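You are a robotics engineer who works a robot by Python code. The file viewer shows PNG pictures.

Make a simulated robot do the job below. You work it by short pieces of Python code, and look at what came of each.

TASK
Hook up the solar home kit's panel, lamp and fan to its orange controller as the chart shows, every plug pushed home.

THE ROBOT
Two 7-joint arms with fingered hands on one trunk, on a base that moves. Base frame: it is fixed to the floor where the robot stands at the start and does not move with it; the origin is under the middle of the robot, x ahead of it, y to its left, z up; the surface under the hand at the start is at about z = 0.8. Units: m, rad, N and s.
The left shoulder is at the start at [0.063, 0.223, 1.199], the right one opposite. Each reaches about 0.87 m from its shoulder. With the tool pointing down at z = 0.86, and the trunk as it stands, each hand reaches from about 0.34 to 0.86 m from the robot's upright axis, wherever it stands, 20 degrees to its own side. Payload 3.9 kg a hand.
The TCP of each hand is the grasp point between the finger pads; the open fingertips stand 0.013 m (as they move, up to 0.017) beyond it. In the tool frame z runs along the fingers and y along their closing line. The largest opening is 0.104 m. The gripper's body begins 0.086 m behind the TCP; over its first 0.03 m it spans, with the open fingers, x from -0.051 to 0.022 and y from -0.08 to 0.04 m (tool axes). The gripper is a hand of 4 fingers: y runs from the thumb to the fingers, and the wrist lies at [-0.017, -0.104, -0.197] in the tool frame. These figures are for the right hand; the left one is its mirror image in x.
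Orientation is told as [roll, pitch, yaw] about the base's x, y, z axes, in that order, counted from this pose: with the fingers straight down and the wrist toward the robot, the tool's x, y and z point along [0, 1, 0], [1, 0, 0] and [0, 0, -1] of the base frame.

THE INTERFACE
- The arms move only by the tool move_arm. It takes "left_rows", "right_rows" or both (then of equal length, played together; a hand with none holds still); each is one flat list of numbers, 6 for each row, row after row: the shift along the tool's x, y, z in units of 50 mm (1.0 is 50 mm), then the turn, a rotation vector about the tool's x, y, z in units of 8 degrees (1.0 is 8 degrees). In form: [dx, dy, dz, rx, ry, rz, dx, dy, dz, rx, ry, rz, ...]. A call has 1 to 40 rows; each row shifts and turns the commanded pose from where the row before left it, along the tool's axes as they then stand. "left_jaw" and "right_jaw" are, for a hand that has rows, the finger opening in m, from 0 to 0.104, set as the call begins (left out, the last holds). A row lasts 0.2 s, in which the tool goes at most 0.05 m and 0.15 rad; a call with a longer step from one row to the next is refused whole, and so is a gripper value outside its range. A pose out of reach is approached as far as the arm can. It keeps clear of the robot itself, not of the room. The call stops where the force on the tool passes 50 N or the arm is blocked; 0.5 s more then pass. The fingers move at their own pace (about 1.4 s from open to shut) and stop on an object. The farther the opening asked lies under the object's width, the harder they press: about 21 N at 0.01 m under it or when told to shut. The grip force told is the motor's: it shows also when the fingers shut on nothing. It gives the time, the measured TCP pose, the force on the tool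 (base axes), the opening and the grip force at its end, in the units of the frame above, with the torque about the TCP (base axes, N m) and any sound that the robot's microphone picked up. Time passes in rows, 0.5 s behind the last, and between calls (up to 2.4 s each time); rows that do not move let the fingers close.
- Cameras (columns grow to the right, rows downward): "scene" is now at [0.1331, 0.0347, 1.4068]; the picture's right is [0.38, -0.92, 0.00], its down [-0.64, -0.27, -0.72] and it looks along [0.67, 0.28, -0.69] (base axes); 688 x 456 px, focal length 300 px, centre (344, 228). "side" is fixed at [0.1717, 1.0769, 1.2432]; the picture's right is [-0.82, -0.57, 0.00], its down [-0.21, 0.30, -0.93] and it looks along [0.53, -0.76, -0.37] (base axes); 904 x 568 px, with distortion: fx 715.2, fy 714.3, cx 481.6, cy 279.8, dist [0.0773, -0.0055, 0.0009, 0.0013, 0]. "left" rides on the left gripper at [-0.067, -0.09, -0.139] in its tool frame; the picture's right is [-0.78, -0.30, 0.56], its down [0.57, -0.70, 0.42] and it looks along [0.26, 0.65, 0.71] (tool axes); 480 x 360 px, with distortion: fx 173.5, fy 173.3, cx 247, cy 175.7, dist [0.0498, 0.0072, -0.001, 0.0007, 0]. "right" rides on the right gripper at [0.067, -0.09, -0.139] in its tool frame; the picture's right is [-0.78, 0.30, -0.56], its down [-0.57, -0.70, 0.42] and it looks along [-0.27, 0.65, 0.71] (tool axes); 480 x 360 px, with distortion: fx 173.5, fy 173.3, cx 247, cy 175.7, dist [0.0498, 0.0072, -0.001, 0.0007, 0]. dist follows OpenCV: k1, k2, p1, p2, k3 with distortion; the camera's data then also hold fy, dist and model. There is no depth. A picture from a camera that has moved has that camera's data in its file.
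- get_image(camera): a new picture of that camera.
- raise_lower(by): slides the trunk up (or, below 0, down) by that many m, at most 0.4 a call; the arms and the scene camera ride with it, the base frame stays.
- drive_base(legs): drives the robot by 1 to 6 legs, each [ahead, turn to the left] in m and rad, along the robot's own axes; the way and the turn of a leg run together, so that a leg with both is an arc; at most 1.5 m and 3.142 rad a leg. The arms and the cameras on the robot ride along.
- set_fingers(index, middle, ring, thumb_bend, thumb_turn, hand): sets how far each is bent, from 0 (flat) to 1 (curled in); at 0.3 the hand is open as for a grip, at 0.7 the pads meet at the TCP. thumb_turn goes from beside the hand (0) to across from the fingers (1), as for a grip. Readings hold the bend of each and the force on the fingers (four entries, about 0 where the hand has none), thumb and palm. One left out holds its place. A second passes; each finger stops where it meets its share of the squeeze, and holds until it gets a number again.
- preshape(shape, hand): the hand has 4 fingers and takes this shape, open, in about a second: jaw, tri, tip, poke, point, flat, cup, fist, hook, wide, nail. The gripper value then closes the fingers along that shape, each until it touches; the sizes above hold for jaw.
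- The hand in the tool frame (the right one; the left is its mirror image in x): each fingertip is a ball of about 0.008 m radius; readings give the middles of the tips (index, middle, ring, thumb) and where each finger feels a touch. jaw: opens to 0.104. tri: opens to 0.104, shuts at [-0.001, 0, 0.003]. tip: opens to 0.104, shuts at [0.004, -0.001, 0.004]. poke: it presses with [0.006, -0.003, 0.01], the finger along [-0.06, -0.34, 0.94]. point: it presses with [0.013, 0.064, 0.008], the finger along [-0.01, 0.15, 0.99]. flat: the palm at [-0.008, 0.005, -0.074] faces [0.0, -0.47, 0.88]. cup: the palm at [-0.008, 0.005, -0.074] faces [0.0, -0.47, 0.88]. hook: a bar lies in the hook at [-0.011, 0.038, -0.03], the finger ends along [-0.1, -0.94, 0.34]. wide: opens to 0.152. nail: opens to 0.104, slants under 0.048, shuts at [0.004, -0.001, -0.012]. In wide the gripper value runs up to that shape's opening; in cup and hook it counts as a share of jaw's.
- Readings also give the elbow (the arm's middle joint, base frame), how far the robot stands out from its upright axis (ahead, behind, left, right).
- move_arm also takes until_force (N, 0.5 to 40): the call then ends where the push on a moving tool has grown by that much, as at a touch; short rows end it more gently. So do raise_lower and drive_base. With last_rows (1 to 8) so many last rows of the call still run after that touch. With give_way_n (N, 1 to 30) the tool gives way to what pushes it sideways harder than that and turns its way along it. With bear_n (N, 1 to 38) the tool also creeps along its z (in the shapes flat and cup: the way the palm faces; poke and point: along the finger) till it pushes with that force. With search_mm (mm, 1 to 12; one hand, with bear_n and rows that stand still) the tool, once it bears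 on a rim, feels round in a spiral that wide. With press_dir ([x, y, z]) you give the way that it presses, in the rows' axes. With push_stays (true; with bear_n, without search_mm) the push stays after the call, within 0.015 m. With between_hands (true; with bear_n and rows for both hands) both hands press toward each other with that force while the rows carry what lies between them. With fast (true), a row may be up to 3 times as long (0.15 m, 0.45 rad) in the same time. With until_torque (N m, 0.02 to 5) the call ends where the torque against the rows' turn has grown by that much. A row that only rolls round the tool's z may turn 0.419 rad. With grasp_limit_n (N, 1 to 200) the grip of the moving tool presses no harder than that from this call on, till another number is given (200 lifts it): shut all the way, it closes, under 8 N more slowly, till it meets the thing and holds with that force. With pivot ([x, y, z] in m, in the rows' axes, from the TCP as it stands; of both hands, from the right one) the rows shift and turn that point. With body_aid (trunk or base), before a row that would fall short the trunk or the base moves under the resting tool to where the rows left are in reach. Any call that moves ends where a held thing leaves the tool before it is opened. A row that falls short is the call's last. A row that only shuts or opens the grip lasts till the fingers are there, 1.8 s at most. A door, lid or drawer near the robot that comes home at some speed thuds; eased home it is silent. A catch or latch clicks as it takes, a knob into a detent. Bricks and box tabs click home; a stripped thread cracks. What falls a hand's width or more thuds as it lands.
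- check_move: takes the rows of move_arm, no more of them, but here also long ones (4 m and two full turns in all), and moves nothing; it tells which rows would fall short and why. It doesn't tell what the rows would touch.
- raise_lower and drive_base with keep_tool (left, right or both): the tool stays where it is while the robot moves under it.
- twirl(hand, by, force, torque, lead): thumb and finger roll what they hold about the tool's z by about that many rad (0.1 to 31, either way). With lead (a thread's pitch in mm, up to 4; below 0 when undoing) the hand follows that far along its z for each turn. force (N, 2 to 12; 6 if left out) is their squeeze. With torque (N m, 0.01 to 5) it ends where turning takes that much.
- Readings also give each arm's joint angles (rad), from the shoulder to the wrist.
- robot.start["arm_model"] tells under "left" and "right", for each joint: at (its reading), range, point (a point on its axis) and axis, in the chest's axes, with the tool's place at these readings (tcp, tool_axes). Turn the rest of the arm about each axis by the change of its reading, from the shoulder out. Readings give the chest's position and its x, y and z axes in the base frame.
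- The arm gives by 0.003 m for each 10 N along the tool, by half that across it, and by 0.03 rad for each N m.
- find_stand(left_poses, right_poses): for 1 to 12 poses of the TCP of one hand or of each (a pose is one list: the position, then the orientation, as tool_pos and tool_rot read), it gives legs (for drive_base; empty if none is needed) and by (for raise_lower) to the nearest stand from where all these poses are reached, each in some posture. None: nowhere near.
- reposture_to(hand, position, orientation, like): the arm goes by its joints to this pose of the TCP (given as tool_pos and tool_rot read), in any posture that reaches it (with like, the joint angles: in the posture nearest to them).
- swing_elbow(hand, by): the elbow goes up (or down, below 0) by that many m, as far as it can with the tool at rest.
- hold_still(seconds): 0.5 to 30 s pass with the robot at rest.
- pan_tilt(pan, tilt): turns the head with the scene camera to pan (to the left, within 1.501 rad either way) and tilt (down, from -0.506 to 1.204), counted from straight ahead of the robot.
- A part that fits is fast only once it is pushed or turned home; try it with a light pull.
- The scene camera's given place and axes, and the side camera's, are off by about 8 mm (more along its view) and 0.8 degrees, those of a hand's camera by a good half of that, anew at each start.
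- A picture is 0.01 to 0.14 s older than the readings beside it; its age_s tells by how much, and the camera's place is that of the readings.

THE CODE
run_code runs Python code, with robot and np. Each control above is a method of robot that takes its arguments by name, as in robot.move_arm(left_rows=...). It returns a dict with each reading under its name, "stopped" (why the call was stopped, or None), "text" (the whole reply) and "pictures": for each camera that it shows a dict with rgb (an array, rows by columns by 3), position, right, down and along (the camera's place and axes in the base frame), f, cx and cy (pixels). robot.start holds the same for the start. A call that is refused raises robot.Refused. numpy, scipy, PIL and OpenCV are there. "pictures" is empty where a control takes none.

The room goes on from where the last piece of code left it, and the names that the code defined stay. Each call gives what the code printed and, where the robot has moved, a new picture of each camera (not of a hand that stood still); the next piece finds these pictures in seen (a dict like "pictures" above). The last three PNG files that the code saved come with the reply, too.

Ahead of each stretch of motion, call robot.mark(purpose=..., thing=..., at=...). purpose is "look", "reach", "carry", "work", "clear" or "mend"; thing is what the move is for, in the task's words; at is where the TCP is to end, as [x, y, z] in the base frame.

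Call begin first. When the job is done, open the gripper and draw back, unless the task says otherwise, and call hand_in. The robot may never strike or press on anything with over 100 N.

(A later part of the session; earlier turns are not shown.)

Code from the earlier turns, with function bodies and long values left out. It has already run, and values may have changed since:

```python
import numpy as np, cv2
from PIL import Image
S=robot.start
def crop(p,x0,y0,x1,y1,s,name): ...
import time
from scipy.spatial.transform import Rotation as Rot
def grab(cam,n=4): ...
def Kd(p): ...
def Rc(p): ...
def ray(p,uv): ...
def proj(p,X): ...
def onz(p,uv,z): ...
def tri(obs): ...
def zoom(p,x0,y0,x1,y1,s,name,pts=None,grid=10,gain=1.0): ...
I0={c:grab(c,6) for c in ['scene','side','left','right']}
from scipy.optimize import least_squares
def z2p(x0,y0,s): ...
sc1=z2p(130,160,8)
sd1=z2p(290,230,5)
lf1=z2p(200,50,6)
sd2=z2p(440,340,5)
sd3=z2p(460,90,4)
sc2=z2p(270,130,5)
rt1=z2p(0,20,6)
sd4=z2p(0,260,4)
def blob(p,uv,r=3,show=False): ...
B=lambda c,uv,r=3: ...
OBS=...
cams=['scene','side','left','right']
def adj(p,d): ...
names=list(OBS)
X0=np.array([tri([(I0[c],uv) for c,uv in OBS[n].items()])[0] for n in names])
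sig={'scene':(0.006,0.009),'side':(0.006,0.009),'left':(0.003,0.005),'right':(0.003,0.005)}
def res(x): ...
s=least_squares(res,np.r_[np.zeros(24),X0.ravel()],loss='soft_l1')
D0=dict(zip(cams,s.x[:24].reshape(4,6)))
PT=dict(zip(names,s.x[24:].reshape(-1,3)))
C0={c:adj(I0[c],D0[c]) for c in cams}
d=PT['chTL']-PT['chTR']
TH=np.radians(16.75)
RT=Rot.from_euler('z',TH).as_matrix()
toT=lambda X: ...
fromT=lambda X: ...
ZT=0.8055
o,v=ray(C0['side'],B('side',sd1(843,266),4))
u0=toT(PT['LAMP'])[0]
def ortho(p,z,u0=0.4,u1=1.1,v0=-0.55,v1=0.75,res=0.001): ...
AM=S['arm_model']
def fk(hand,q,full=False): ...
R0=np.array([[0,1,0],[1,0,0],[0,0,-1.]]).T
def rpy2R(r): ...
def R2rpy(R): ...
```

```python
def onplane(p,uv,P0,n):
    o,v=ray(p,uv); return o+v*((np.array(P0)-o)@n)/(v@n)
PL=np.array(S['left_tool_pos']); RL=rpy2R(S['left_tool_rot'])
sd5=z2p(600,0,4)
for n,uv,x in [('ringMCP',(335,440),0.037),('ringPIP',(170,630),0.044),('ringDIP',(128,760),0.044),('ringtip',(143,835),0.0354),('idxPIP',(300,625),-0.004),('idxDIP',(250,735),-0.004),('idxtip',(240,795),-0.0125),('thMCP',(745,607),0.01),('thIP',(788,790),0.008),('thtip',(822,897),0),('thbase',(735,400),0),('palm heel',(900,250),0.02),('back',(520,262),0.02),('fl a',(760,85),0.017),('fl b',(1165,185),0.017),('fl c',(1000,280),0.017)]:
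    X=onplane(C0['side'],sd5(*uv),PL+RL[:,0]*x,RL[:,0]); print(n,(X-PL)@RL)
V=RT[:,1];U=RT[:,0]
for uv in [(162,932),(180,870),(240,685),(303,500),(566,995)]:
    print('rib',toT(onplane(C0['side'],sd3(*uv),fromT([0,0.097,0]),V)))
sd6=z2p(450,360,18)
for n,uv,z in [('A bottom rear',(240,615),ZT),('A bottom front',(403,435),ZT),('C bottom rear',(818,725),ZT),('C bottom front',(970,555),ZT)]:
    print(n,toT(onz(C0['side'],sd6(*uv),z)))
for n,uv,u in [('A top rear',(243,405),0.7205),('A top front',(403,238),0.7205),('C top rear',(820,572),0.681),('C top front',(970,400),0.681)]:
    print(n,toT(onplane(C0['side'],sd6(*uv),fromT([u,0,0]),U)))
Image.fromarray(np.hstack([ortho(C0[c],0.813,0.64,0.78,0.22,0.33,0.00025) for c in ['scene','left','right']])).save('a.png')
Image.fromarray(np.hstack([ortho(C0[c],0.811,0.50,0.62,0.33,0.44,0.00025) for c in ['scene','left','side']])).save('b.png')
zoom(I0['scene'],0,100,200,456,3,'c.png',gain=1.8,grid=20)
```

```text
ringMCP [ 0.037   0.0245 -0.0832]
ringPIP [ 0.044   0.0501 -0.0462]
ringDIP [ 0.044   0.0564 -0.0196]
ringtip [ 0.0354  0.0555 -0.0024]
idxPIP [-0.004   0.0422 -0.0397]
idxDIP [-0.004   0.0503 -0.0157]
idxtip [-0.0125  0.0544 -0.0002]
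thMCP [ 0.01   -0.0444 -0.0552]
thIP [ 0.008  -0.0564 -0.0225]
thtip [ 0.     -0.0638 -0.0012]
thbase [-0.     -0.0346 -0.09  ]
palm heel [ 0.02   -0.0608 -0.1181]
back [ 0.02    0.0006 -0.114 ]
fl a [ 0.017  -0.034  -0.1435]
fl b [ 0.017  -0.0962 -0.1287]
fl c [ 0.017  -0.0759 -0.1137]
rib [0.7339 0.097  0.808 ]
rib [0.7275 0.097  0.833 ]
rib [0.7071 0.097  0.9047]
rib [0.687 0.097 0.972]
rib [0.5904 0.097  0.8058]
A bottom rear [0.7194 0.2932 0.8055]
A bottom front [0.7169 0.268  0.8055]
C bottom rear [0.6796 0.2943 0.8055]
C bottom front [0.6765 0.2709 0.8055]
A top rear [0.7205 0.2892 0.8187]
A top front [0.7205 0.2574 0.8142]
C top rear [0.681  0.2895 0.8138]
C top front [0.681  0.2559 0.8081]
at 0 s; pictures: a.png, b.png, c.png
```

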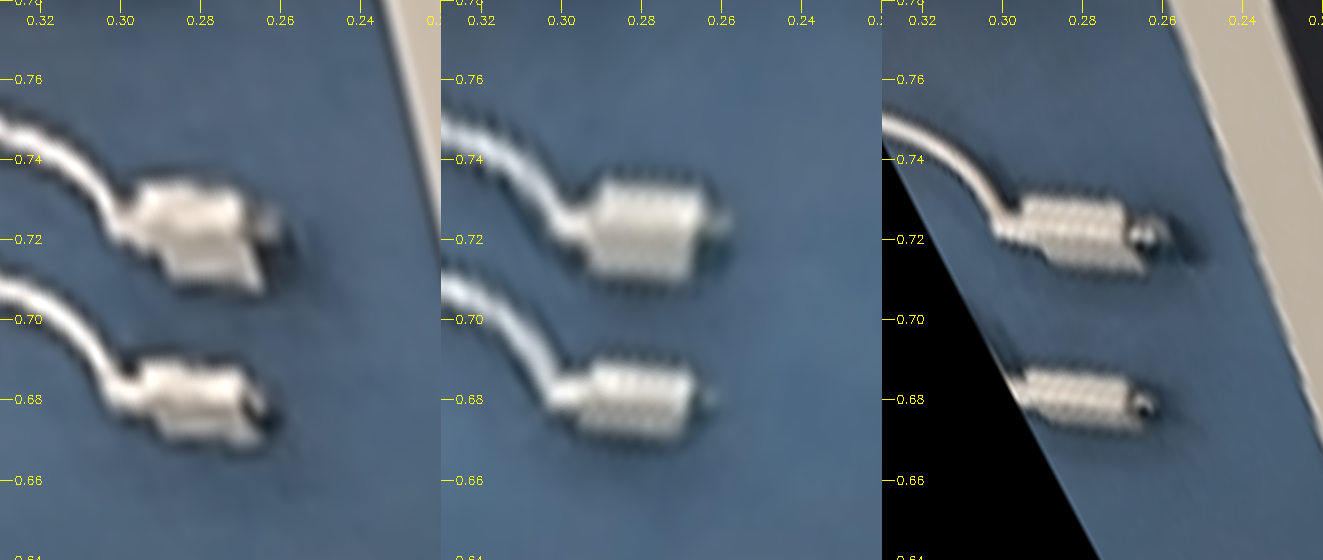

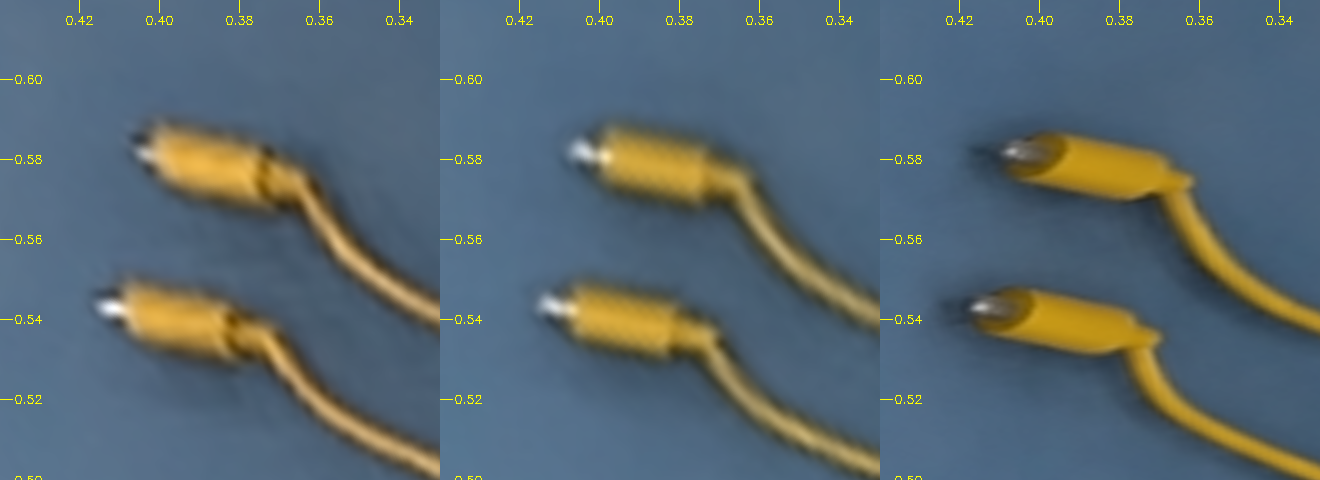

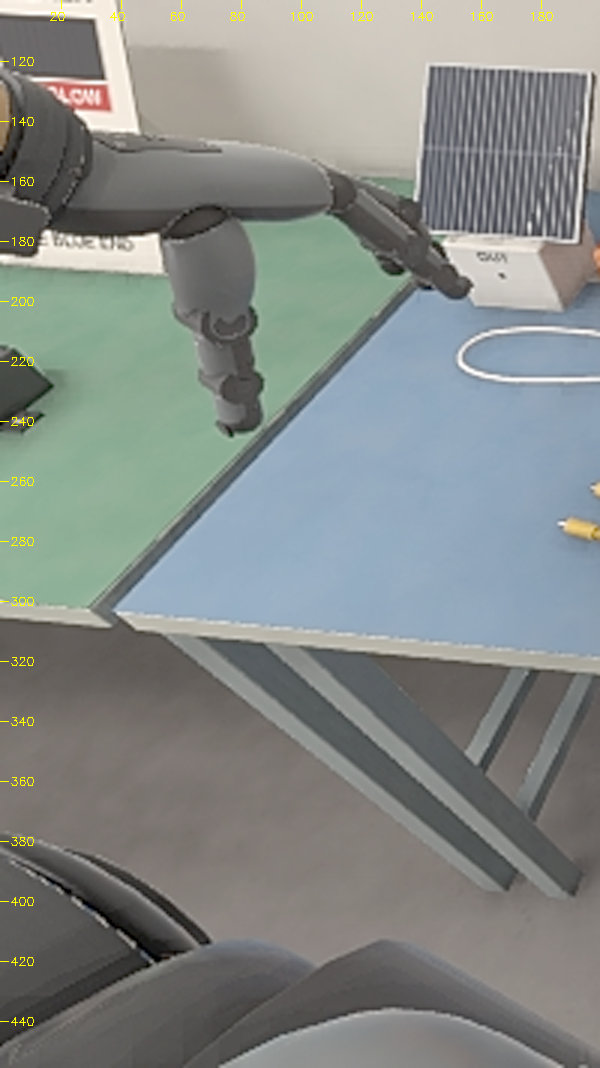

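```python
print('legs',toT(onz(C0['scene'],(190,398),0)),toT(onz(C0['scene'],(166,396),0)),toT(onz(C0['scene'],(452,428),0)))
print('pv',[toT(tri([(C0['scene'],a),(C0['side'],b)])[0]) for a,b in [((198.5,123.5),sd4(592,65)),((139.5,176.5),sd4(553,1130))]])
print('fan ring top',toT(onplane(C0['side'],(432,191),fromT([0.85,0.07,0]),V)),'bulb top',toT(onplane(C0['side'],(391,193),fromT([0.85,0.188,0]),V)),'bulb side',toT(onplane(C0['side'],(414,218),fromT([0.85,0.188,0]),V)),'cone',toT(onplane(C0['side'],(393,253),fromT([0.85,0.188,0]),V)))
print('ring edges',[toT(onplane(C0['side'],uv,[0,0,0.935],np.array([0,0,1.]))) for uv in [(409,236),(421,238),(447,217)]])
# all planning in table axes (u,v,z)
def sd_box(P,lo,hi):
    lo=np.array(lo);hi=np.array(hi); q=np.abs(P-(lo+hi)/2)-(hi-lo)/2
    return np.linalg.norm(np.maximum(q,0),axis=1)+np.minimum(q.max(1),0)
CH=np.zeros(3)
def scene_sd(P):
    d={}
    d['table']=sd_box(P,[0.433,-0.45,0.78],[1.03,2.0,ZT])
    d['ctl']=sd_box(P,[0.806,0.274,ZT],[0.896,0.484,0.883])
    d['lamp']=np.minimum.reduce([sd_box(P,[0.806,0.151,ZT],[0.896,0.227,0.883]),np.linalg.norm(P-[0.852,0.188,0.98],axis=1)-0.033,np.linalg.norm(P-[0.852,0.188,0.947],axis=1)-0.021,sd_box(P,[0.846,0.182,0.88],[0.858,0.194,0.94])])
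    Q=P-[0.851,0.069,0.938]; rr=np.hypot(Q[:,1],Q[:,2])-0.055; aa=np.abs(Q[:,0])-0.012
    d['fan']=np.minimum(sd_box(P,[0.806,0.031,ZT],[0.896,0.107,0.883]),np.hypot(np.maximum(rr,0),np.maximum(aa,0))+np.minimum(np.maximum(rr,aa),0))
    Q=P-[0.820,0,0.885]; c,s=np.cos(np.radians(50)),np.sin(np.radians(50))
    d['panel']=np.minimum(sd_box(P,[0.806,0.539,ZT],[0.896,0.639,0.883]),sd_box(np.c_[Q[:,0]*c+Q[:,2]*s,Q[:,1],-Q[:,0]*s+Q[:,2]*c],[0,0.503,-0.008],[0.15,0.675,0.002]))
    Q=P-CH-[0.553,0,0.808]; a=Q[:,0]*0.5+Q[:,2]*0.866; n=Q[:,0]*0.866-Q[:,2]*0.5
    board=sd_box(np.c_[a,Q[:,1],n],[0,-0.241,0],[0.301,0.18,0.005])
    back=(Q[:,0]-0.181)*0.961+Q[:,2]*0.275
    w2=np.maximum(back,-n); wv=np.maximum(Q[:,1]-0.097,-0.158-Q[:,1])
    wedge=np.hypot(np.maximum(w2,0),np.maximum(wv,0))+np.minimum(np.maximum(w2,wv),0)
    d['chart']=np.minimum(board,wedge); d['foot']=sd_box(P-CH,[0.553,-0.241,ZT],[0.746,0.179,0.8085])
    d['wall']=np.minimum(1.04-P[:,0],P[:,1]+0.46)
    return d
def caps(a,b,r0,r1=None,n=6):
    r1=r0 if r1 is None else r1
    t=np.linspace(0,1,n)[:,None]; return np.c_[np.array(a)*(1-t)+np.array(b)*t,r0*(1-t)+r1*t]
def hand_model(hand,op=0.01):
    h=op/2+0.008
    parts={'index':np.vstack([caps([0.012,0.024,-0.074],[0.007,0.018+h*0.5,-0.037],0.012,0.011),caps([0.007,0.018+h*0.5,-0.037],[0.004,h,0.004],0.011,0.008)]),
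     'thumb':np.vstack([caps([0,-0.032,-0.095],[0,-0.018-h*0.4,-0.052],0.017,0.014),caps([0,-0.018-h*0.4,-0.052],[0.004,-h,0.003],0.012,0.008)]),
     'curl':np.vstack([caps([-0.012,0.03,-0.08],[-0.012,0.008,-0.038],0.012),caps([-0.039,0.029,-0.081],[-0.037,0.008,-0.04],0.012),caps([-0.012,0.008,-0.038],[-0.012,-0.015,-0.045],0.011),caps([-0.037,0.008,-0.04],[-0.035,-0.015,-0.047],0.011)]),
     'palm':np.vstack([caps([x,0.02,-0.085],[x,-0.045,-0.122],0.015,0.018) for x in(0.007,-0.015,-0.035)]),
     'wrist':caps([-0.017,-0.068,-0.145],[-0.017,-0.104,-0.197],0.036,0.039),
     'cam':np.vstack([caps([0.067,-0.09,-0.139],[0.073,-0.105,-0.156],0.013),caps([0.07,-0.095,-0.145],[0.01,-0.07,-0.145],0.008)])}
    if hand=='left':
        for k in parts: parts[k]=parts[k]*[-1,1,1,1]
    return parts
def clear_hand(hand,P,R,op=0.01,skip=()):
    out=[]
    for k,M in hand_model(hand,op).items():
        for o,d in scene_sd(M[:,:3]@R.T+P).items():
            if (k,o) in skip: continue
            out.append((float((d-M[:,3]).min()),k,o))
    return sorted(out)
def stand(u,v,hd,z=1.197): return np.array([u,v,z]),Rot.from_euler('z',np.radians(hd)).as_matrix()
def ik(hand,st,P,R,q0,it=60,qn=None):
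    c,Rb=st; Pc=Rb.T@(P-c); Rt=Rb.T@R; q=np.array(q0,float); rg=np.array(AM[hand]['range'])
    for i in range(it):
        p,r,pts,axs=fk(hand,q,True)
        e=np.r_[Pc-p,0.3*Rot.from_matrix(Rt@r.T).as_rotvec()]
        if np.linalg.norm(e)<2e-4: return q,True
        J=np.r_[np.cross(axs,p-pts).T,0.3*axs.T]
        free=np.ones(7,bool)
        for k in range(2):
            Jf=J*free; dq=Jf.T@np.linalg.solve(Jf@Jf.T+3e-4*np.eye(6),e)
            free&=~(((q<=rg[:,0]+0.031)&(dq<0))|((q>=rg[:,1]-0.031)&(dq>0)))
        dq*=min(1,0.4/max(1e-9,np.abs(dq).max())); q=np.clip(q+dq,rg[:,0]+0.03,rg[:,1]-0.03)
    return q,False
def arm_pts(hand,st,q):
    p,r,pts,axs=fk(hand,q,True); return pts@st[1].T+st[0]
def clear_arm(hand,st,q):
    A=arm_pts(hand,st,q); M=np.vstack([caps(A[1],A[3],0.055,0.058),caps(A[3],A[5],0.055,0.039,12)])
    return min((float((d-M[:,3]).min()),o) for o,d in scene_sd(M[:,:3]).items())
def margin(hand,q):
    rg=np.array(AM[hand]['range']); return float(np.minimum(q-rg[:,0],rg[:,1]-q).min())
rng=np.random.default_rng(0)
def sols(hand,st,P,R,n=20):
    rg=np.array(AM[hand]['range']); out=[]
    for i in range(n):
        q,ok=ik(hand,st,P,R,rg[:,0]+rng.random(7)*(rg[:,1]-rg[:,0]))
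        if ok: out.append(q)
    return out
Z=np.array([0,0,1.])
def grasp_R(hand,yaw,a,roll=0,nose=0):
    # plug points along yaw (deg from +u); hand tilted by a; rolled about the plug toward its own side
    p=np.array([1.,0,0]); sg=1 if hand=='right' else -1; a=np.radians(a)
    z=np.sin(a)*p-np.cos(a)*Z; y=sg*np.cross(p,Z); R=np.c_[np.cross(y,z),y,z]
    return Rot.from_euler('z',np.radians(yaw)).as_matrix()@Rot.from_rotvec(p*np.radians(roll)*sg).as_matrix()@R
def tcp_for(hand,pinch,R): return np.array(pinch)-R@np.array([0.004*(1 if hand=='right' else -1),-0.0005,0.004])
def fm(l,n=4): return ' '.join('%s/%s %.0f'%(k,o,d*1000) for d,k,o in l[:n])
for a in(15,20,25,30,35):
  for roll in (82,):
    R=grasp_R('left',0,a,roll)
    for u in(0.792,0.781): print(a,roll,u,fm(clear_hand('left',tcp_for('left',[u,0.069,0.8486],R),R),7))
print(R)
for a in(-10,0,10,20):
    R=grasp_R('right',-10,a); print('red',a,fm(clear_hand('right',tcp_for('right',[0.81,-0.32,0.814],R),R,0.03),7))
for a in(0,10,20,30,40):
  for roll in (0,20,40):
    R=grasp_R('right',0,a,roll); print('lamp',a,roll,fm(clear_hand('right',tcp_for('right',[0.792,0.189,0.8486],R),R,0.012),6))
```

```text
legs [0.4855 0.6674 0.    ] [0.4831 0.7715 0.    ] [ 0.4822 -0.418   0.    ]
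pv [array([0.9424, 0.5006, 1.0034]), array([0.8242, 0.6696, 0.8826])]
fan ring top [0.844  0.07   0.9841] bulb top [0.8506 0.188  1.0102] bulb side [0.8206 0.188  0.9805] cone [0.852  0.188  0.9303]
ring edges [array([0.855 , 0.1297, 0.935 ]), array([0.8361, 0.1325, 0.935 ]), array([0.8381, 0.0291, 0.935 ])]
15 82 0.792 cam/lamp 1 curl/chart 5 index/fan 6 thumb/fan 6 curl/foot 9 curl/table 12 index/table 13
15 82 0.781 curl/chart -4 curl/foot 9 cam/lamp 10 curl/table 12 index/table 13 palm/foot 15 index/fan 17
20 82 0.792 curl/chart 1 index/fan 6 thumb/fan 6 curl/foot 8 curl/table 11 cam/lamp 13 index/table 13
20 82 0.781 curl/chart -8 curl/foot 8 curl/table 11 index/table 13 palm/foot 15 index/fan 17 thumb/fan 17
25 82 0.792 curl/chart -4 index/fan 6 thumb/fan 6 curl/foot 7 curl/table 10 index/table 13 palm/foot 14
25 82 0.781 curl/chart -11 curl/foot 7 wrist/chart 8 curl/table 10 index/table 13 palm/foot 14 index/foot 16
30 82 0.792 curl/chart -7 wrist/chart -0 index/fan 6 curl/foot 6 thumb/fan 7 curl/table 9 index/table 12
30 82 0.781 curl/chart -14 wrist/chart -6 curl/foot 6 curl/table 9 index/table 12 palm/foot 13 index/foot 14
35 82 0.792 wrist/chart -15 curl/chart -12 curl/foot 5 index/fan 6 thumb/fan 7 curl/table 8 palm/chart 10
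35 82 0.781 wrist/chart -20 curl/chart -19 curl/foot 5 curl/table 8 palm/chart 10 palm/foot 12 index/foot 12
[[-0.8192  0.      0.5736]
 [-0.568   0.1392 -0.8112]
 [-0.0798 -0.9903 -0.114 ]]
red -10 index/table 0 thumb/table 1 curl/table 41 palm/table 81 thumb/foot 81 curl/foot 83 index/wall 98
red 0 index/table 0 thumb/table 1 curl/table 38 wrist/chart 73 curl/foot 75 thumb/foot 80 palm/table 82
red 10 index/table 0 thumb/table 1 curl/table 33 wrist/chart 47 curl/foot 66 palm/table 74 thumb/foot 78
red 20 index/table 0 thumb/table 1 curl/table 24 wrist/chart 25 curl/foot 59 palm/table 64 thumb/foot 73
lamp 0 0 index/lamp 1 thumb/lamp 6 palm/lamp 14 curl/lamp 19 index/table 35 thumb/table 36
lamp 0 20 index/lamp -1 cam/lamp 3 thumb/lamp 6 palm/lamp 6 curl/lamp 18 wrist/lamp 19
lamp 0 40 cam/lamp -4 index/lamp 1 index/fan 5 thumb/lamp 6 palm/fan 10 curl/lamp 18
lamp 10 0 index/lamp 6 thumb/lamp 6 curl/lamp 25 palm/lamp 31 index/table 35 thumb/table 36
lamp 10 20 index/lamp 6 thumb/lamp 6 wrist/chart 10 cam/lamp 12 curl/lamp 25 palm/lamp 28
lamp 10 40 wrist/chart -10 index/lamp 6 thumb/lamp 6 cam/lamp 10 index/fan 13 curl/chart 19
lamp 20 0 index/lamp 6 thumb/lamp 6 curl/lamp 31 index/table 35 thumb/table 36 palm/lamp 49
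lamp 20 20 wrist/chart 4 index/lamp 6 thumb/lamp 6 cam/lamp 29 index/table 30 curl/lamp 31
lamp 20 40 wrist/chart -37 index/lamp 6 thumb/lamp 6 curl/chart 17 palm/chart 19 index/fan 25
lamp 30 0 index/lamp 6 thumb/lamp 7 index/table 35 thumb/table 36 curl/lamp 37 curl/foot 46
lamp 30 20 wrist/chart 5 index/lamp 6 thumb/lamp 7 index/table 30 palm/chart 34 curl/chart 34
lamp 30 40 wrist/chart -37 index/lamp 6 thumb/lamp 7 curl/chart 23 palm/chart 23 index/table 26
lamp 40 0 index/lamp 6 thumb/lamp 7 index/table 35 curl/foot 35 thumb/table 36 curl/table 38
lamp 40 20 index/lamp 6 thumb/lamp 7 wrist/chart 8 index/table 30 curl/foot 32 palm/chart 34
lamp 40 40 wrist/chart -35 index/lamp 6 thumb/lamp 7 curl/chart 23 palm/chart 25 index/table 26
at 0 s; pictures: none, as the robot has not moved
```

```python
def family(hand,st,P,R,q0,step=0.12):
    # walk along the arm's self-motion
    out=[q0]; 
    for sg in(1,-1):
        q=q0.copy(); prev=None
        for i in range(40):
            p,r,pts,axs=fk(hand,q,True); J=np.r_[np.cross(axs,p-pts).T,axs.T]; n=np.linalg.svd(J)[2][-1]
            if prev is None: n=n*sg*np.sign(n[2] if abs(n[2])>1e-3 else 1)
            elif n@prev<0: n=-n
            prev=n; q2,ok=ik(hand,st,P,R,q+step*n,15)
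            if not ok or np.linalg.norm(q2-q)<0.3*step: break
            q=q2; out.append(q)
    return out
def best(hand,st,P,R,n=6,cap=0.06):
    ss=sols(hand,st,P,R,n); allq=[]
    for q in ss:
        if any(np.abs(q-a).max()<0.25 for a in allq): continue
        allq+=family(hand,st,P,R,q,0.2)
    if not allq: return None
    sc=[min(clear_arm(hand,st,q)[0],cap)+0.05*min(margin(hand,q),0.4) for q in allq]
    q=allq[int(np.argmax(sc))]
    return q,clear_arm(hand,st,q),margin(hand,q),arm_pts(hand,st,q)[3]
def show(b): return 'none' if b is None else 'q %s clr %.0f %s mar %.2f elbow %s'%(np.round(b[0],2),b[1][0]*1000,b[1][1],b[2],np.round(b[3],2))
t0=time.time()
for (u,v,hd) in[(0.15,0.0,0),(0.15,0.0,20),(0.15,-0.1,0),(0.15,0.15,0)]:
  for z in(1.2,1.33,1.45):
    for a in(0,15):
        R=grasp_R('right',-10,a); P=tcp_for('right',[0.81,-0.32,0.814],R)
        print(u,v,hd,z,a,show(best('right',stand(u,v,hd,z),P,R)))
print(time.time()-t0)
```

```text
0.15 0.0 0 1.2 0 q [ 1.51  0.61 -2.15  1.08  1.64 -1.33  2.52] clr -29 chart mar 0.42 elbow [ 0.52 -0.29  1.21]
0.15 0.0 0 1.2 15 q [ 0.58  0.    0.3   1.31  2.37  1.62 -1.54] clr -44 chart mar 0.39 elbow [ 0.41 -0.21  0.97]
0.15 0.0 0 1.33 0 none
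0.15 0.0 0 1.33 15 q [ 0.69  0.18 -0.52  0.59 -0.15 -1.34  2.36] clr -30 chart mar 0.55 elbow [ 0.43 -0.24  1.13]
0.15 0.0 0 1.45 0 none
0.15 0.0 0 1.45 15 none
0.15 0.0 20 1.2 0 q [ 1.44  1.2  -2.17  1.12 -1.53  1.27 -0.84] clr -12 chart mar 0.40 elbow [ 0.57 -0.31  1.24]
0.15 0.0 20 1.2 15 q [ 0.39  1.2  -0.8   1.66  0.67 -1.68  2.72] clr -29 chart mar 0.28 elbow [ 0.48 -0.39  1.1 ]
0.15 0.0 20 1.33 0 q [ 1.12  0.88 -2.16  0.68 -1.4   1.11 -0.9 ] clr -4 chart mar 0.41 elbow [ 0.58 -0.26  1.26]
0.15 0.0 20 1.33 15 q [ 0.23  0.5  -0.24  1.12 -0.11 -1.49  2.35] clr -34 chart mar 0.51 elbow [ 0.43 -0.27  1.09]
0.15 0.0 20 1.45 0 none
0.15 0.0 20 1.45 15 none
0.15 -0.1 0 1.2 0 q [ 1.33  0.49 -1.71  1.    1.32 -1.62  2.58] clr -17 chart mar 0.39 elbow [ 0.52 -0.36  1.15]
0.15 -0.1 0 1.2 15 q [ 1.22  0.59 -1.38  0.95 -2.26  1.6  -0.62] clr -26 chart mar 0.41 elbow [ 0.51 -0.4   1.14]
0.15 -0.1 0 1.33 0 none
0.15 -0.1 0 1.33 15 q [ 0.76 -0.01  0.11  0.65  2.44  1.4  -1.04] clr -31 chart mar 0.39 elbow [ 0.45 -0.29  1.14]
0.15 -0.1 0 1.45 0 none
0.15 -0.1 0 1.45 15 none
0.15 0.15 0 1.2 0 q [ 1.4   0.77 -2.16  0.91  1.59 -1.2   2.25] clr -33 chart mar 0.41 elbow [ 0.5  -0.19  1.19]
0.15 0.15 0 1.2 15 q [ 0.96  1.   -1.38  1.23  0.81 -1.36  2.51] clr -30 chart mar 0.50 elbow [ 0.44 -0.27  1.13]
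0.15 0.15 0 1.33 0 none
0.15 0.15 0 1.33 15 q [ 0.72  0.27  0.55  0.59  2.37  1.07 -1.42] clr -30 chart mar 0.50 elbow [ 0.44 -0.14  1.15]
0.15 0.15 0 1.45 0 none
0.15 0.15 0 1.45 15 none
7.872009754180908
at 0 s; pictures: none, as the robot has not moved
```

```python
print('wall/floor scene',toT(onz(C0['scene'],(527,371),0)),toT(onz(C0['scene'],(556,455),0)),'side',toT(onz(C0['side'],(730,345),0)),toT(onz(C0['side'],(900,368),0)))
o1,v1=ray(C0['scene'],(540,95)); o2,v2=ray(C0['side'],(440,100))
t=np.linalg.solve(np.c_[v1[:2],-v2[:2]],(o2-o1)[:2]); print('corner',toT(o1+v1*t[0]))
t0=time.time()
for (u,v,hd) in[(0.22,0.0,0),(0.22,0.0,20),(0.22,0.0,40),(0.22,-0.1,20),(0.22,0.1,20)]:
  for z in(1.25,1.35,1.42):
    for a,yaw in((0,-10),(10,-10),(10,20)):
        R=grasp_R('right',yaw,a); P=tcp_for('right',[0.803,-0.358,0.814],R)
        print(u,v,hd,z,a,yaw,show(best('right',stand(u,v,hd,z),P,R)))
print(time.time()-t0)
im=I0['scene']; zoom(im,440,20,688,456,3,'a.png',gain=1.5,grid=20)
zoom(I0['right'],0,260,300,360,4,'b.png',gain=2,grid=20)
```

```text
wall/floor scene [ 0.7394 -0.7936  0.    ] [ 0.4314 -0.7973  0.    ] side [ 0.3495 -1.6403  0.    ] [-0.2045 -1.6467  0.    ]
corner [ 1.0437 -0.4711  1.0917]
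0.22 0.0 0 1.25 0 -10 q [ 0.94  0.87 -1.16  1.09 -2.31  1.61 -0.93] clr 9 chart mar 0.39 elbow [ 0.52 -0.39  1.16]
0.22 0.0 0 1.25 10 -10 q [ 1.11  0.96 -1.52  1.24 -2.17  1.43 -0.64] clr -1 chart mar 0.58 elbow [ 0.53 -0.4   1.2 ]
0.22 0.0 0 1.25 10 20 q [ 0.23  0.63 -0.5   1.59 -0.01 -1.45  1.83] clr 8 chart mar 0.56 elbow [ 0.38 -0.38  1.02]
0.22 0.0 0 1.35 0 -10 q [ 0.96  0.68 -1.67  1.05  1.03 -1.36  2.6 ] clr -2 chart mar 0.41 elbow [ 0.53 -0.34  1.23]
0.22 0.0 0 1.35 10 -10 q [ 0.86  0.72 -1.28  0.91 -2.42  1.33 -0.72] clr -8 chart mar 0.44 elbow [ 0.52 -0.36  1.22]
0.22 0.0 0 1.35 10 20 q [ 0.36  0.71 -0.87  1.31  0.1  -1.2   2.13] clr 8 chart mar 0.81 elbow [ 0.41 -0.39  1.14]
0.22 0.0 0 1.42 0 -10 none
0.22 0.0 0 1.42 10 -10 q [ 0.65  0.42 -1.2   0.7   0.45 -1.23  2.59] clr -23 chart mar 0.42 elbow [ 0.49 -0.3   1.21]
0.22 0.0 0 1.42 10 20 q [ 0.71  0.72 -1.62  1.06  0.42 -0.94  2.56] clr 7 chart mar 0.44 elbow [ 0.48 -0.37  1.25]
0.22 0.0 20 1.25 0 -10 q [ 1.63  0.14  2.52  1.69  0.9   0.47 -1.99] clr 5 chart mar 0.04 elbow [ 0.64 -0.05  1.25]
0.22 0.0 20 1.25 10 -10 q [ 0.77  1.47 -1.38  1.52 -2.12  1.34 -0.51] clr 1 chart mar 0.67 elbow [ 0.56 -0.4   1.24]
0.22 0.0 20 1.25 10 20 q [-0.27  0.8  -0.12  1.82  0.06 -1.42  1.92] clr 9 chart mar 0.59 elbow [ 0.39 -0.39  1.05]
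0.22 0.0 20 1.35 0 -10 q [ 0.31  1.05 -0.93  1.38  0.72 -1.49  2.59] clr 5 chart mar 0.41 elbow [ 0.53 -0.37  1.2 ]
0.22 0.0 20 1.35 10 -10 q [ 0.08  0.9  -0.62  1.43  0.35 -1.5   2.62] clr -7 chart mar 0.39 elbow [ 0.48 -0.37  1.16]
0.22 0.0 20 1.35 10 20 q [ 0.73  1.34 -1.57  1.42 -2.44  0.92 -0.63] clr 9 chart mar 0.42 elbow [ 0.57 -0.39  1.3 ]
0.22 0.0 20 1.42 0 -10 q [ 0.93  0.86 -2.14  0.69 -1.46  0.93 -0.78] clr 11 chart mar 0.42 elbow [ 0.62 -0.28  1.31]
0.22 0.0 20 1.42 10 -10 q [ 0.96  0.89 -2.16  0.86 -1.7   0.86 -0.43] clr -7 chart mar 0.40 elbow [ 0.62 -0.28  1.32]
0.22 0.0 20 1.42 10 20 q [ 0.13  1.01 -1.01  1.3   0.21 -0.99  2.55] clr 8 chart mar 0.45 elbow [ 0.49 -0.39  1.25]
0.22 0.0 40 1.25 0 -10 q [ 1.    1.8  -2.05  1.5  -1.69  1.01 -0.66] clr 18 chart mar 0.52 elbow [ 0.64 -0.31  1.31]
0.22 0.0 40 1.25 10 -10 q [-0.72  1.28  0.21  1.63 -2.38  1.44 -0.69] clr -2 chart mar 0.44 elbow [ 0.52 -0.39  1.2 ]
0.22 0.0 40 1.25 10 20 q [-0.74  0.63  0.3   1.91  0.08 -1.29  1.91] clr 6 chart mar 0.41 elbow [ 0.38 -0.36  1.08]
0.22 0.0 40 1.35 0 -10 q [ 0.8   1.47 -2.06  1.2  -1.56  0.83 -0.63] clr 26 chart mar 0.50 elbow [ 0.67 -0.27  1.33]
0.22 0.0 40 1.35 10 -10 q [ 0.86  1.47 -2.14  1.32 -1.81  0.77 -0.26] clr 1 chart mar 0.42 elbow [ 0.67 -0.27  1.34]
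0.22 0.0 40 1.35 10 20 q [-0.66  1.17 -0.32  1.65  0.22 -1.    2.6 ] clr 9 chart mar 0.40 elbow [ 0.5  -0.39  1.25]
0.22 0.0 40 1.42 0 -10 q [ 0.69  1.21 -2.15  0.91 -1.34  0.73 -0.71] clr 25 chart mar 0.41 elbow [ 0.67 -0.24  1.33]
0.22 0.0 40 1.42 10 -10 q [ 0.67  1.24 -2.05  1.03 -1.71  0.7  -0.3 ] clr -0 chart mar 0.51 elbow [ 0.67 -0.24  1.34]
0.22 0.0 40 1.42 10 20 q [-0.47  0.99 -0.46  1.36  0.12 -0.9   2.59] clr 6 chart mar 0.41 elbow [ 0.5  -0.36  1.27]
0.22 -0.1 20 1.25 0 -10 q [ 1.54  1.07 -2.39  1.37 -1.47  1.15 -0.52] clr 28 wall mar 0.17 elbow [ 0.65 -0.37  1.3 ]
0.22 -0.1 20 1.25 10 -10 q [ 1.63  1.07 -2.54  1.88  1.32 -1.07 -2.97] clr 5 chart mar 0.03 elbow [ 0.65 -0.37  1.32]
0.22 -0.1 20 1.25 10 20 q [-0.13  0.35 -0.08  1.8  -0.33 -1.55  1.73] clr 8 chart mar 0.45 elbow [ 0.39 -0.38  0.98]
0.22 -0.1 20 1.35 0 -10 q [ 1.13  0.95 -2.04  1.07 -1.65  1.17 -0.54] clr 28 chart mar 0.52 elbow [ 0.64 -0.37  1.29]
0.22 -0.1 20 1.35 10 -10 q [ 1.04  1.01 -1.86  1.21 -1.96  1.21 -0.28] clr 6 chart mar 0.71 elbow [ 0.63 -0.39  1.29]
0.22 -0.1 20 1.35 10 20 q [ 1.26  1.01 -2.26  1.42 -2.18  0.91 -0.3 ] clr 10 chart mar 0.31 elbow [ 0.65 -0.38  1.33]
0.22 -0.1 20 1.42 0 -10 q [ 0.99  0.73 -2.08  0.73 -1.54  1.07 -0.63] clr 20 chart mar 0.48 elbow [ 0.63 -0.33  1.3 ]
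0.22 -0.1 20 1.42 10 -10 q [ 0.2   0.49 -0.57  1.08  0.06 -1.48  2.61] clr -8 chart mar 0.40 elbow [ 0.48 -0.37  1.17]
0.22 -0.1 20 1.42 10 20 q [ 0.96  0.91 -1.98  1.16 -2.3   0.91 -0.39] clr 9 chart mar 0.56 elbow [ 0.63 -0.38  1.32]
0.22 0.1 20 1.25 0 -10 q [ 1.19  1.47 -2.07  1.23 -1.69  1.06 -0.89] clr -0 chart mar 0.49 elbow [ 0.58 -0.28  1.28]
0.22 0.1 20 1.25 10 -10 q [ 0.01  1.38 -0.41  1.41 -2.38  1.37 -0.87] clr -12 chart mar 0.49 elbow [ 0.49 -0.34  1.18]
0.22 0.1 20 1.25 10 20 q [-0.34  1.45 -0.43  1.75  0.47 -1.01  2.32] clr 6 chart mar 0.68 elbow [ 0.44 -0.36  1.2 ]
0.22 0.1 20 1.35 0 -10 q [ 0.97  1.18 -2.1   0.89 -1.54  0.9  -0.91] clr 5 chart mar 0.47 elbow [ 0.61 -0.24  1.3 ]
0.22 0.1 20 1.35 10 -10 q [ 0.98  1.23 -2.07  1.05 -1.8   0.82 -0.57] clr -15 chart mar 0.49 elbow [ 0.6  -0.25  1.31]
0.22 0.1 20 1.35 10 20 q [ 0.02  1.32 -0.95  1.45  0.35 -0.85  2.51] clr 3 chart mar 0.49 elbow [ 0.48 -0.34  1.26]
0.22 0.1 20 1.42 0 -10 q [ 0.79  0.9  -2.16  0.48 -1.28  0.82 -1.06] clr 0 chart mar 0.41 elbow [ 0.6  -0.2   1.29]
0.22 0.1 20 1.42 10 -10 q [ 0.81  0.99 -2.08  0.69 -1.64  0.73 -0.67] clr -17 chart mar 0.49 elbow [ 0.6  -0.22  1.31]
0.22 0.1 20 1.42 10 20 q [ 0.16  1.13 -1.15  1.14  0.3  -0.73  2.59] clr 0 chart mar 0.41 elbow [ 0.49 -0.3   1.28]
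23.459732055664062
at 0 s; pictures: a.png, b.png
```

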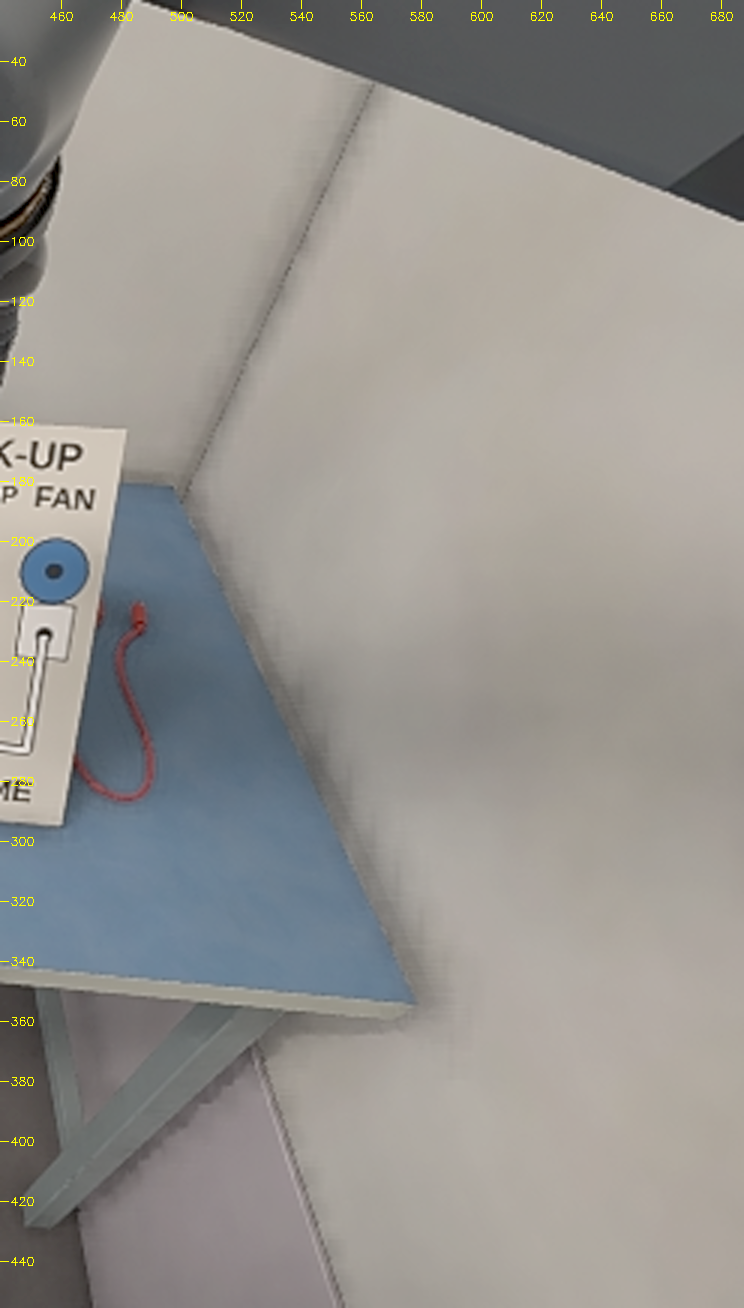

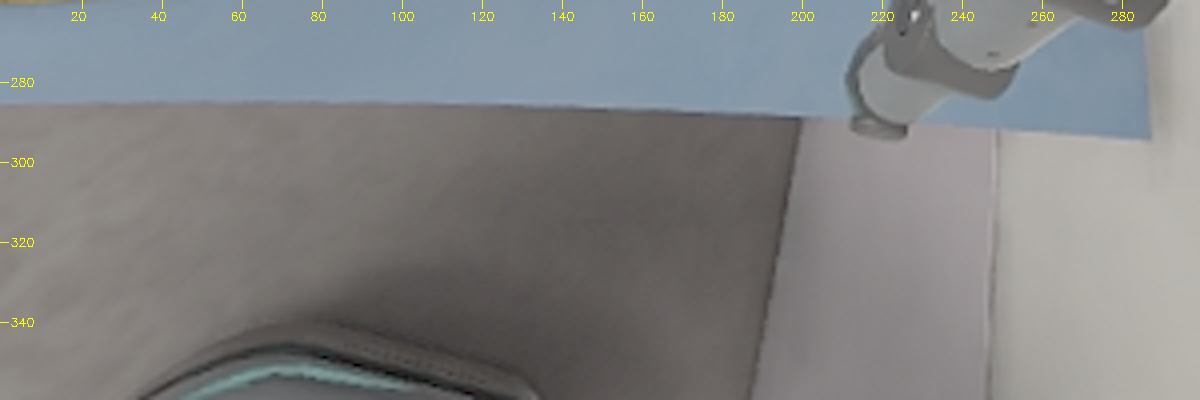

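```python
for z in(0.15,0.25,0.35): print('base edge',z,[np.round(onz(C0['right'],uv,z),2) for uv in[(35,359),(75,341),(133,359)]])
def trial(ch,stands,poses,hand):
    global CH
    CH=np.array(ch,float)
    for stp in stands:
        for nm,P,R,op in poses:
            ch_=[c for c in clear_hand(hand,P,R,op) if c[1] not in('index','thumb')]
            print(ch,stp,nm,show(best(hand,stand(*stp),P,R)),'|',fm(ch_,2))
    CH=np.zeros(3)
def mk(hand,nm,pinch,yaw,a,roll=0,op=0.012):
    R=grasp_R(hand,yaw,a,roll); return nm,tcp_for(hand,pinch,R),R,op
red=[mk('right','R2 a10',[0.803,-0.358,0.814],-10,10),mk('right','R2 a20',[0.803,-0.358,0.814],-10,20)]
sts=[(0.19,0.03,0,1.25),(0.19,0.03,20,1.25),(0.19,0.03,20,1.33),(0.19,-0.05,10,1.2)]
trial([-0.043,0,0],sts,red,'right')
trial([-0.09,0,0],sts,red,'right')
trial([0,0.06,0],sts,red,'right')
```

```text
base edge 0.15 [array([0.19, 0.19, 0.15]), array([0.24, 0.12, 0.15]), array([ 0.24, -0.11,  0.15])]
base edge 0.25 [array([0.21, 0.19, 0.25]), array([0.26, 0.12, 0.25]), array([ 0.25, -0.09,  0.25])]
base edge 0.35 [array([0.23, 0.18, 0.35]), array([0.27, 0.13, 0.35]), array([ 0.27, -0.07,  0.35])]
[-0.043, 0, 0] (0.19, 0.03, 0, 1.25) R2 a10 q [ 0.77  0.88 -1.19  1.36  0.66 -1.56  2.56] clr 6 chart mar 0.44 elbow [ 0.46 -0.37  1.13] | curl/table 33 curl/wall 65
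[-0.043, 0, 0] (0.19, 0.03, 0, 1.25) R2 a20 q [ 0.95  0.98 -1.31  1.24 -2.42  1.38 -0.6 ] clr -4 chart mar 0.44 elbow [ 0.48 -0.38  1.18] | curl/table 24 wrist/chart 56
[-0.043, 0, 0] (0.19, 0.03, 20, 1.25) R2 a10 q [ 1.29  1.38 -2.11  1.34 -1.83  1.07 -0.54] clr 15 chart mar 0.45 elbow [ 0.57 -0.33  1.28] | curl/table 33 curl/wall 65
[-0.043, 0, 0] (0.19, 0.03, 20, 1.25) R2 a20 q [ 0.28  1.38 -0.74  1.51 -2.44  1.38 -0.54] clr -1 chart mar 0.42 elbow [ 0.49 -0.39  1.19] | curl/table 24 wrist/chart 56
[-0.043, 0, 0] (0.19, 0.03, 20, 1.33) R2 a10 q [ 1.11  1.16 -2.11  1.09 -1.77  0.95 -0.52] clr 18 chart mar 0.46 elbow [ 0.59 -0.3   1.3 ] | curl/table 33 curl/wall 65
[-0.043, 0, 0] (0.19, 0.03, 20, 1.33) R2 a20 q [ 1.14  1.16 -2.16  1.21 -1.99  0.91 -0.18] clr -6 chart mar 0.40 elbow [ 0.6  -0.29  1.3 ] | curl/table 24 wrist/chart 56
[-0.043, 0, 0] (0.19, -0.05, 10, 1.2) R2 a10 q [ 0.34  0.62 -0.44  1.55  0.11 -1.94  2.29] clr 15 chart mar 0.07 elbow [ 0.45 -0.38  0.98] | curl/table 33 curl/wall 65
[-0.043, 0, 0] (0.19, -0.05, 10, 1.2) R2 a20 q [ 0.25  0.62 -0.44  1.64 -0.02 -1.84  2.4 ] clr 4 chart mar 0.17 elbow [ 0.42 -0.39  0.97] | curl/table 24 wrist/chart 56
[-0.09, 0, 0] (0.19, 0.03, 0, 1.25) R2 a10 q [ 1.41  0.83 -2.12  1.03 -1.72  1.13 -0.68] clr 33 chart mar 0.44 elbow [ 0.54 -0.32  1.25] | curl/table 33 curl/wall 65
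[-0.09, 0, 0] (0.19, 0.03, 0, 1.25) R2 a20 q [ 0.55  0.82 -0.94  1.42  0.33 -1.56  2.6 ] clr 8 chart mar 0.40 elbow [ 0.42 -0.37  1.08] | curl/table 24 palm/table 64
[-0.09, 0, 0] (0.19, 0.03, 20, 1.25) R2 a10 q [ 1.31  1.37 -2.15  1.34 -1.82  1.06 -0.54] clr 51 chart mar 0.42 elbow [ 0.58 -0.33  1.28] | curl/table 33 curl/wall 65
[-0.09, 0, 0] (0.19, 0.03, 20, 1.25) R2 a20 q [ 1.3   1.39 -2.14  1.46 -2.04  1.04 -0.25] clr 29 chart mar 0.42 elbow [ 0.57 -0.33  1.28] | curl/table 24 palm/table 64
[-0.09, 0, 0] (0.19, 0.03, 20, 1.33) R2 a10 q [ 0.88  1.26 -1.84  1.47  0.99 -1.11  2.97] clr 48 chart mar 0.03 elbow [ 0.56 -0.33  1.28] | curl/table 33 curl/wall 65
[-0.09, 0, 0] (0.19, 0.03, 20, 1.33) R2 a20 q [ 1.15  1.15 -2.2   1.2  -1.97  0.9  -0.18] clr 36 chart mar 0.37 elbow [ 0.6  -0.29  1.31] | curl/table 24 palm/table 64
[-0.09, 0, 0] (0.19, -0.05, 10, 1.2) R2 a10 q [ 1.71  0.93 -2.47  1.34 -1.5   1.09 -0.49] clr 54 wall mar 0.09 elbow [ 0.58 -0.35  1.28] | curl/table 33 curl/wall 65
[-0.09, 0, 0] (0.19, -0.05, 10, 1.2) R2 a20 q [ 1.65  1.01 -2.33  1.47 -1.81  1.14 -0.21] clr 31 wall mar 0.24 elbow [ 0.58 -0.37  1.27] | curl/table 24 palm/table 64
[0, 0.06, 0] (0.19, 0.03, 0, 1.25) R2 a10 q [ 0.63  0.76 -0.91  1.31  0.44 -1.64  2.43] clr 45 wall mar 0.37 elbow [ 0.44 -0.36  1.09] | curl/table 33 wrist/chart 64
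[0, 0.06, 0] (0.19, 0.03, 0, 1.25) R2 a20 q [ 1.25  0.95 -1.81  1.2  -2.12  1.21 -0.46] clr 36 chart mar 0.74 elbow [ 0.51 -0.36  1.23] | curl/table 24 wrist/chart 44
[0, 0.06, 0] (0.19, 0.03, 20, 1.25) R2 a10 q [ 1.05  1.43 -1.75  1.36 -1.97  1.18 -0.58] clr 45 chart mar 0.82 elbow [ 0.56 -0.35  1.26] | curl/table 33 wrist/chart 64
[0, 0.06, 0] (0.19, 0.03, 20, 1.25) R2 a20 q [ 0.93  1.47 -1.62  1.49 -2.19  1.18 -0.35] clr 37 chart mar 0.67 elbow [ 0.54 -0.36  1.25] | curl/table 24 wrist/chart 44
[0, 0.06, 0] (0.19, 0.03, 20, 1.33) R2 a10 q [ 0.41  1.16 -0.87  1.15 -2.4   1.31 -0.73] clr 45 chart mar 0.46 elbow [ 0.52 -0.35  1.22] | curl/table 33 wrist/chart 64
[0, 0.06, 0] (0.19, 0.03, 20, 1.33) R2 a20 q [ 0.53  1.25 -1.17  1.26 -2.41  1.19 -0.41] clr 36 chart mar 0.45 elbow [ 0.53 -0.36  1.25] | curl/table 24 wrist/chart 44
[0, 0.06, 0] (0.19, -0.05, 10, 1.2) R2 a10 q [ 0.32  0.46 -0.28  1.5  -0.11 -1.92  2.14] clr 48 chart mar 0.08 elbow [ 0.44 -0.35  0.96] | curl/table 33 wrist/chart 64
[0, 0.06, 0] (0.19, -0.05, 10, 1.2) R2 a20 q [ 1.69  0.98 -2.4   1.46 -1.76  1.1  -0.2 ] clr 37 chart mar 0.17 elbow [ 0.58 -0.36  1.28] | curl/table 24 wrist/chart 44
at 0 s; pictures: none, as the robot has not moved
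```

```python
wh=[mk('left','pickC',[0.681,0.283,0.814],-95,25),mk('left','FAN',[0.782,0.069,0.8486],0,25,82),mk('left','USB',[0.785,0.379,0.8486],0,25,82)]
sts=[(0.19,0.03,0,1.2),(0.19,0.03,-15,1.2),(0.19,0.03,20,1.2),(0.19,0.2,0,1.2),(0.19,0.35,-20,1.2),(0.19,0.5,-35,1.15)]
trial([-0.043,0,0],sts,wh,'left')
trial([0,-0.043,0],sts[:2],wh,'left')
```

```text
[-0.043, 0, 0] (0.19, 0.03, 0, 1.2) pickC q [ 0.44  1.54 -1.2   2.04  0.47 -0.18  1.44] clr 143 table mar 0.48 elbow [0.33 0.54 1.18] | curl/table 19 palm/table 58
[-0.043, 0, 0] (0.19, 0.03, 0, 1.2) FAN q [ 0.78  0.98 -1.23  1.51 -1.3   0.45 -0.92] clr 34 chart mar 1.00 elbow [0.45 0.45 1.1 ] | curl/foot 8 curl/table 10
[-0.043, 0, 0] (0.19, 0.03, 0, 1.2) USB q [ 1.05  1.37 -1.94  1.29  0.11  0.77 -2.24] clr 116 panel mar 0.63 elbow [0.41 0.51 1.2 ] | curl/table 10 palm/table 17
[-0.043, 0, 0] (0.19, 0.03, -15, 1.2) pickC q [-0.7   1.56 -0.21  2.   -0.06 -0.03  1.93] clr 143 table mar 0.45 elbow [0.34 0.52 1.2 ] | curl/table 19 palm/table 58
[-0.043, 0, 0] (0.19, 0.03, -15, 1.2) FAN q [ 0.74  1.42 -1.49  2.    0.51 -0.12 -2.55] clr 34 chart mar 0.45 elbow [0.5  0.45 1.17] | curl/foot 8 curl/table 10
[-0.043, 0, 0] (0.19, 0.03, -15, 1.2) USB q [-0.11  0.61  0.54  1.57  1.36 -1.52  1.83] clr 116 table mar 0.48 elbow [0.35 0.4  0.97] | curl/table 10 palm/table 17
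[-0.043, 0, 0] (0.19, 0.03, 20, 1.2) pickC q [ 0.97  1.08 -1.51  1.86  0.95 -0.34  0.99] clr 143 table mar 0.66 elbow [0.3  0.53 1.14] | curl/table 19 palm/table 58
[-0.043, 0, 0] (0.19, 0.03, 20, 1.2) FAN q [ 1.13  0.5  -1.57  1.17 -0.94  0.47 -1.19] clr 30 chart mar 0.90 elbow [0.42 0.42 1.1 ] | curl/foot 8 curl/table 10
[-0.043, 0, 0] (0.19, 0.03, 20, 1.2) USB q [ 1.05  0.81 -1.24  1.04  2.27 -0.96  1.65] clr 116 panel mar 0.59 elbow [0.37 0.49 1.13] | curl/table 10 palm/table 17
[-0.043, 0, 0] (0.19, 0.2, 0, 1.2) pickC none | curl/table 19 palm/table 58
[-0.043, 0, 0] (0.19, 0.2, 0, 1.2) FAN q [ 0.31 -0.04 -0.56  1.58  0.47 -1.1   2.62] clr 30 chart mar 0.36 elbow [0.37 0.39 0.93] | curl/foot 8 curl/table 10
[-0.043, 0, 0] (0.19, 0.2, 0, 1.2) USB q [ 0.51  1.15 -0.96  1.45 -1.    0.64 -1.39] clr 116 panel mar 1.06 elbow [0.39 0.67 1.09] | curl/table 10 palm/table 17
[-0.043, 0, 0] (0.19, 0.35, -20, 1.2) pickC none | curl/table 19 palm/table 58
[-0.043, 0, 0] (0.19, 0.35, -20, 1.2) FAN q [ 1.06  0.66 -1.59  1.58  0.38 -0.51 -2.11] clr 34 chart mar 0.89 elbow [0.62 0.55 1.1 ] | curl/foot 8 curl/table 10
[-0.043, 0, 0] (0.19, 0.35, -20, 1.2) USB q [ 0.55  1.47 -1.31  1.83 -0.71  0.1  -1.34] clr 116 panel mar 0.69 elbow [0.51 0.76 1.17] | curl/table 10 palm/table 17
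[-0.043, 0, 0] (0.19, 0.5, -35, 1.15) pickC q [ 0.24  0.75 -0.82  2.15  0.   -1.31  1.77] clr 72 table mar 0.36 elbow [0.55 0.74 0.94] | curl/table 19 palm/table 58
[-0.043, 0, 0] (0.19, 0.5, -35, 1.15) FAN q [ 1.15  0.64 -1.51  1.47  0.52 -0.65 -2.06] clr 34 chart mar 0.94 elbow [0.66 0.56 1.07] | curl/foot 8 curl/table 10
[-0.043, 0, 0] (0.19, 0.5, -35, 1.15) USB q [ 0.97  1.6  -1.75  2.11 -0.23 -0.27 -1.52] clr 116 panel mar 0.40 elbow [0.62 0.81 1.18] | curl/table 10 palm/table 17
[0, -0.043, 0] (0.19, 0.03, 0, 1.2) pickC q [-0.08  0.08  0.19  2.03  0.61 -1.39 -0.05] clr 94 table mar 0.48 elbow [0.26 0.28 0.91] | curl/table 19 palm/table 58
[0, -0.043, 0] (0.19, 0.03, 0, 1.2) FAN q [ 1.2   1.05 -1.86  1.83  0.67 -0.08 -2.58] clr 52 chart mar 0.42 elbow [0.49 0.44 1.18] | curl/foot 7 curl/table 10
[0, -0.043, 0] (0.19, 0.03, 0, 1.2) USB q [ 0.65  1.36 -1.04  1.4   2.42 -0.82  1.62] clr 116 panel mar 0.44 elbow [0.38 0.52 1.16] | curl/table 10 palm/table 17
[0, -0.043, 0] (0.19, 0.03, -15, 1.2) pickC q [-0.68  1.54 -0.19  1.9  -0.62  0.08  2.48] clr 143 table mar 0.48 elbow [0.34 0.52 1.19] | curl/table 19 palm/table 58
[0, -0.043, 0] (0.19, 0.03, -15, 1.2) FAN q [ 1.55  1.25 -2.22  1.76 -2.38 -0.14  0.75] clr 52 chart mar 0.35 elbow [0.57 0.38 1.26] | curl/foot 7 curl/table 10
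[0, -0.043, 0] (0.19, 0.03, -15, 1.2) USB q [-0.06  0.54  0.6   1.57  1.27 -1.6   1.81] clr 106 table mar 0.41 elbow [0.36 0.38 0.96] | curl/table 10 palm/table 17
at 0 s; pictures: none, as the robot has not moved
```

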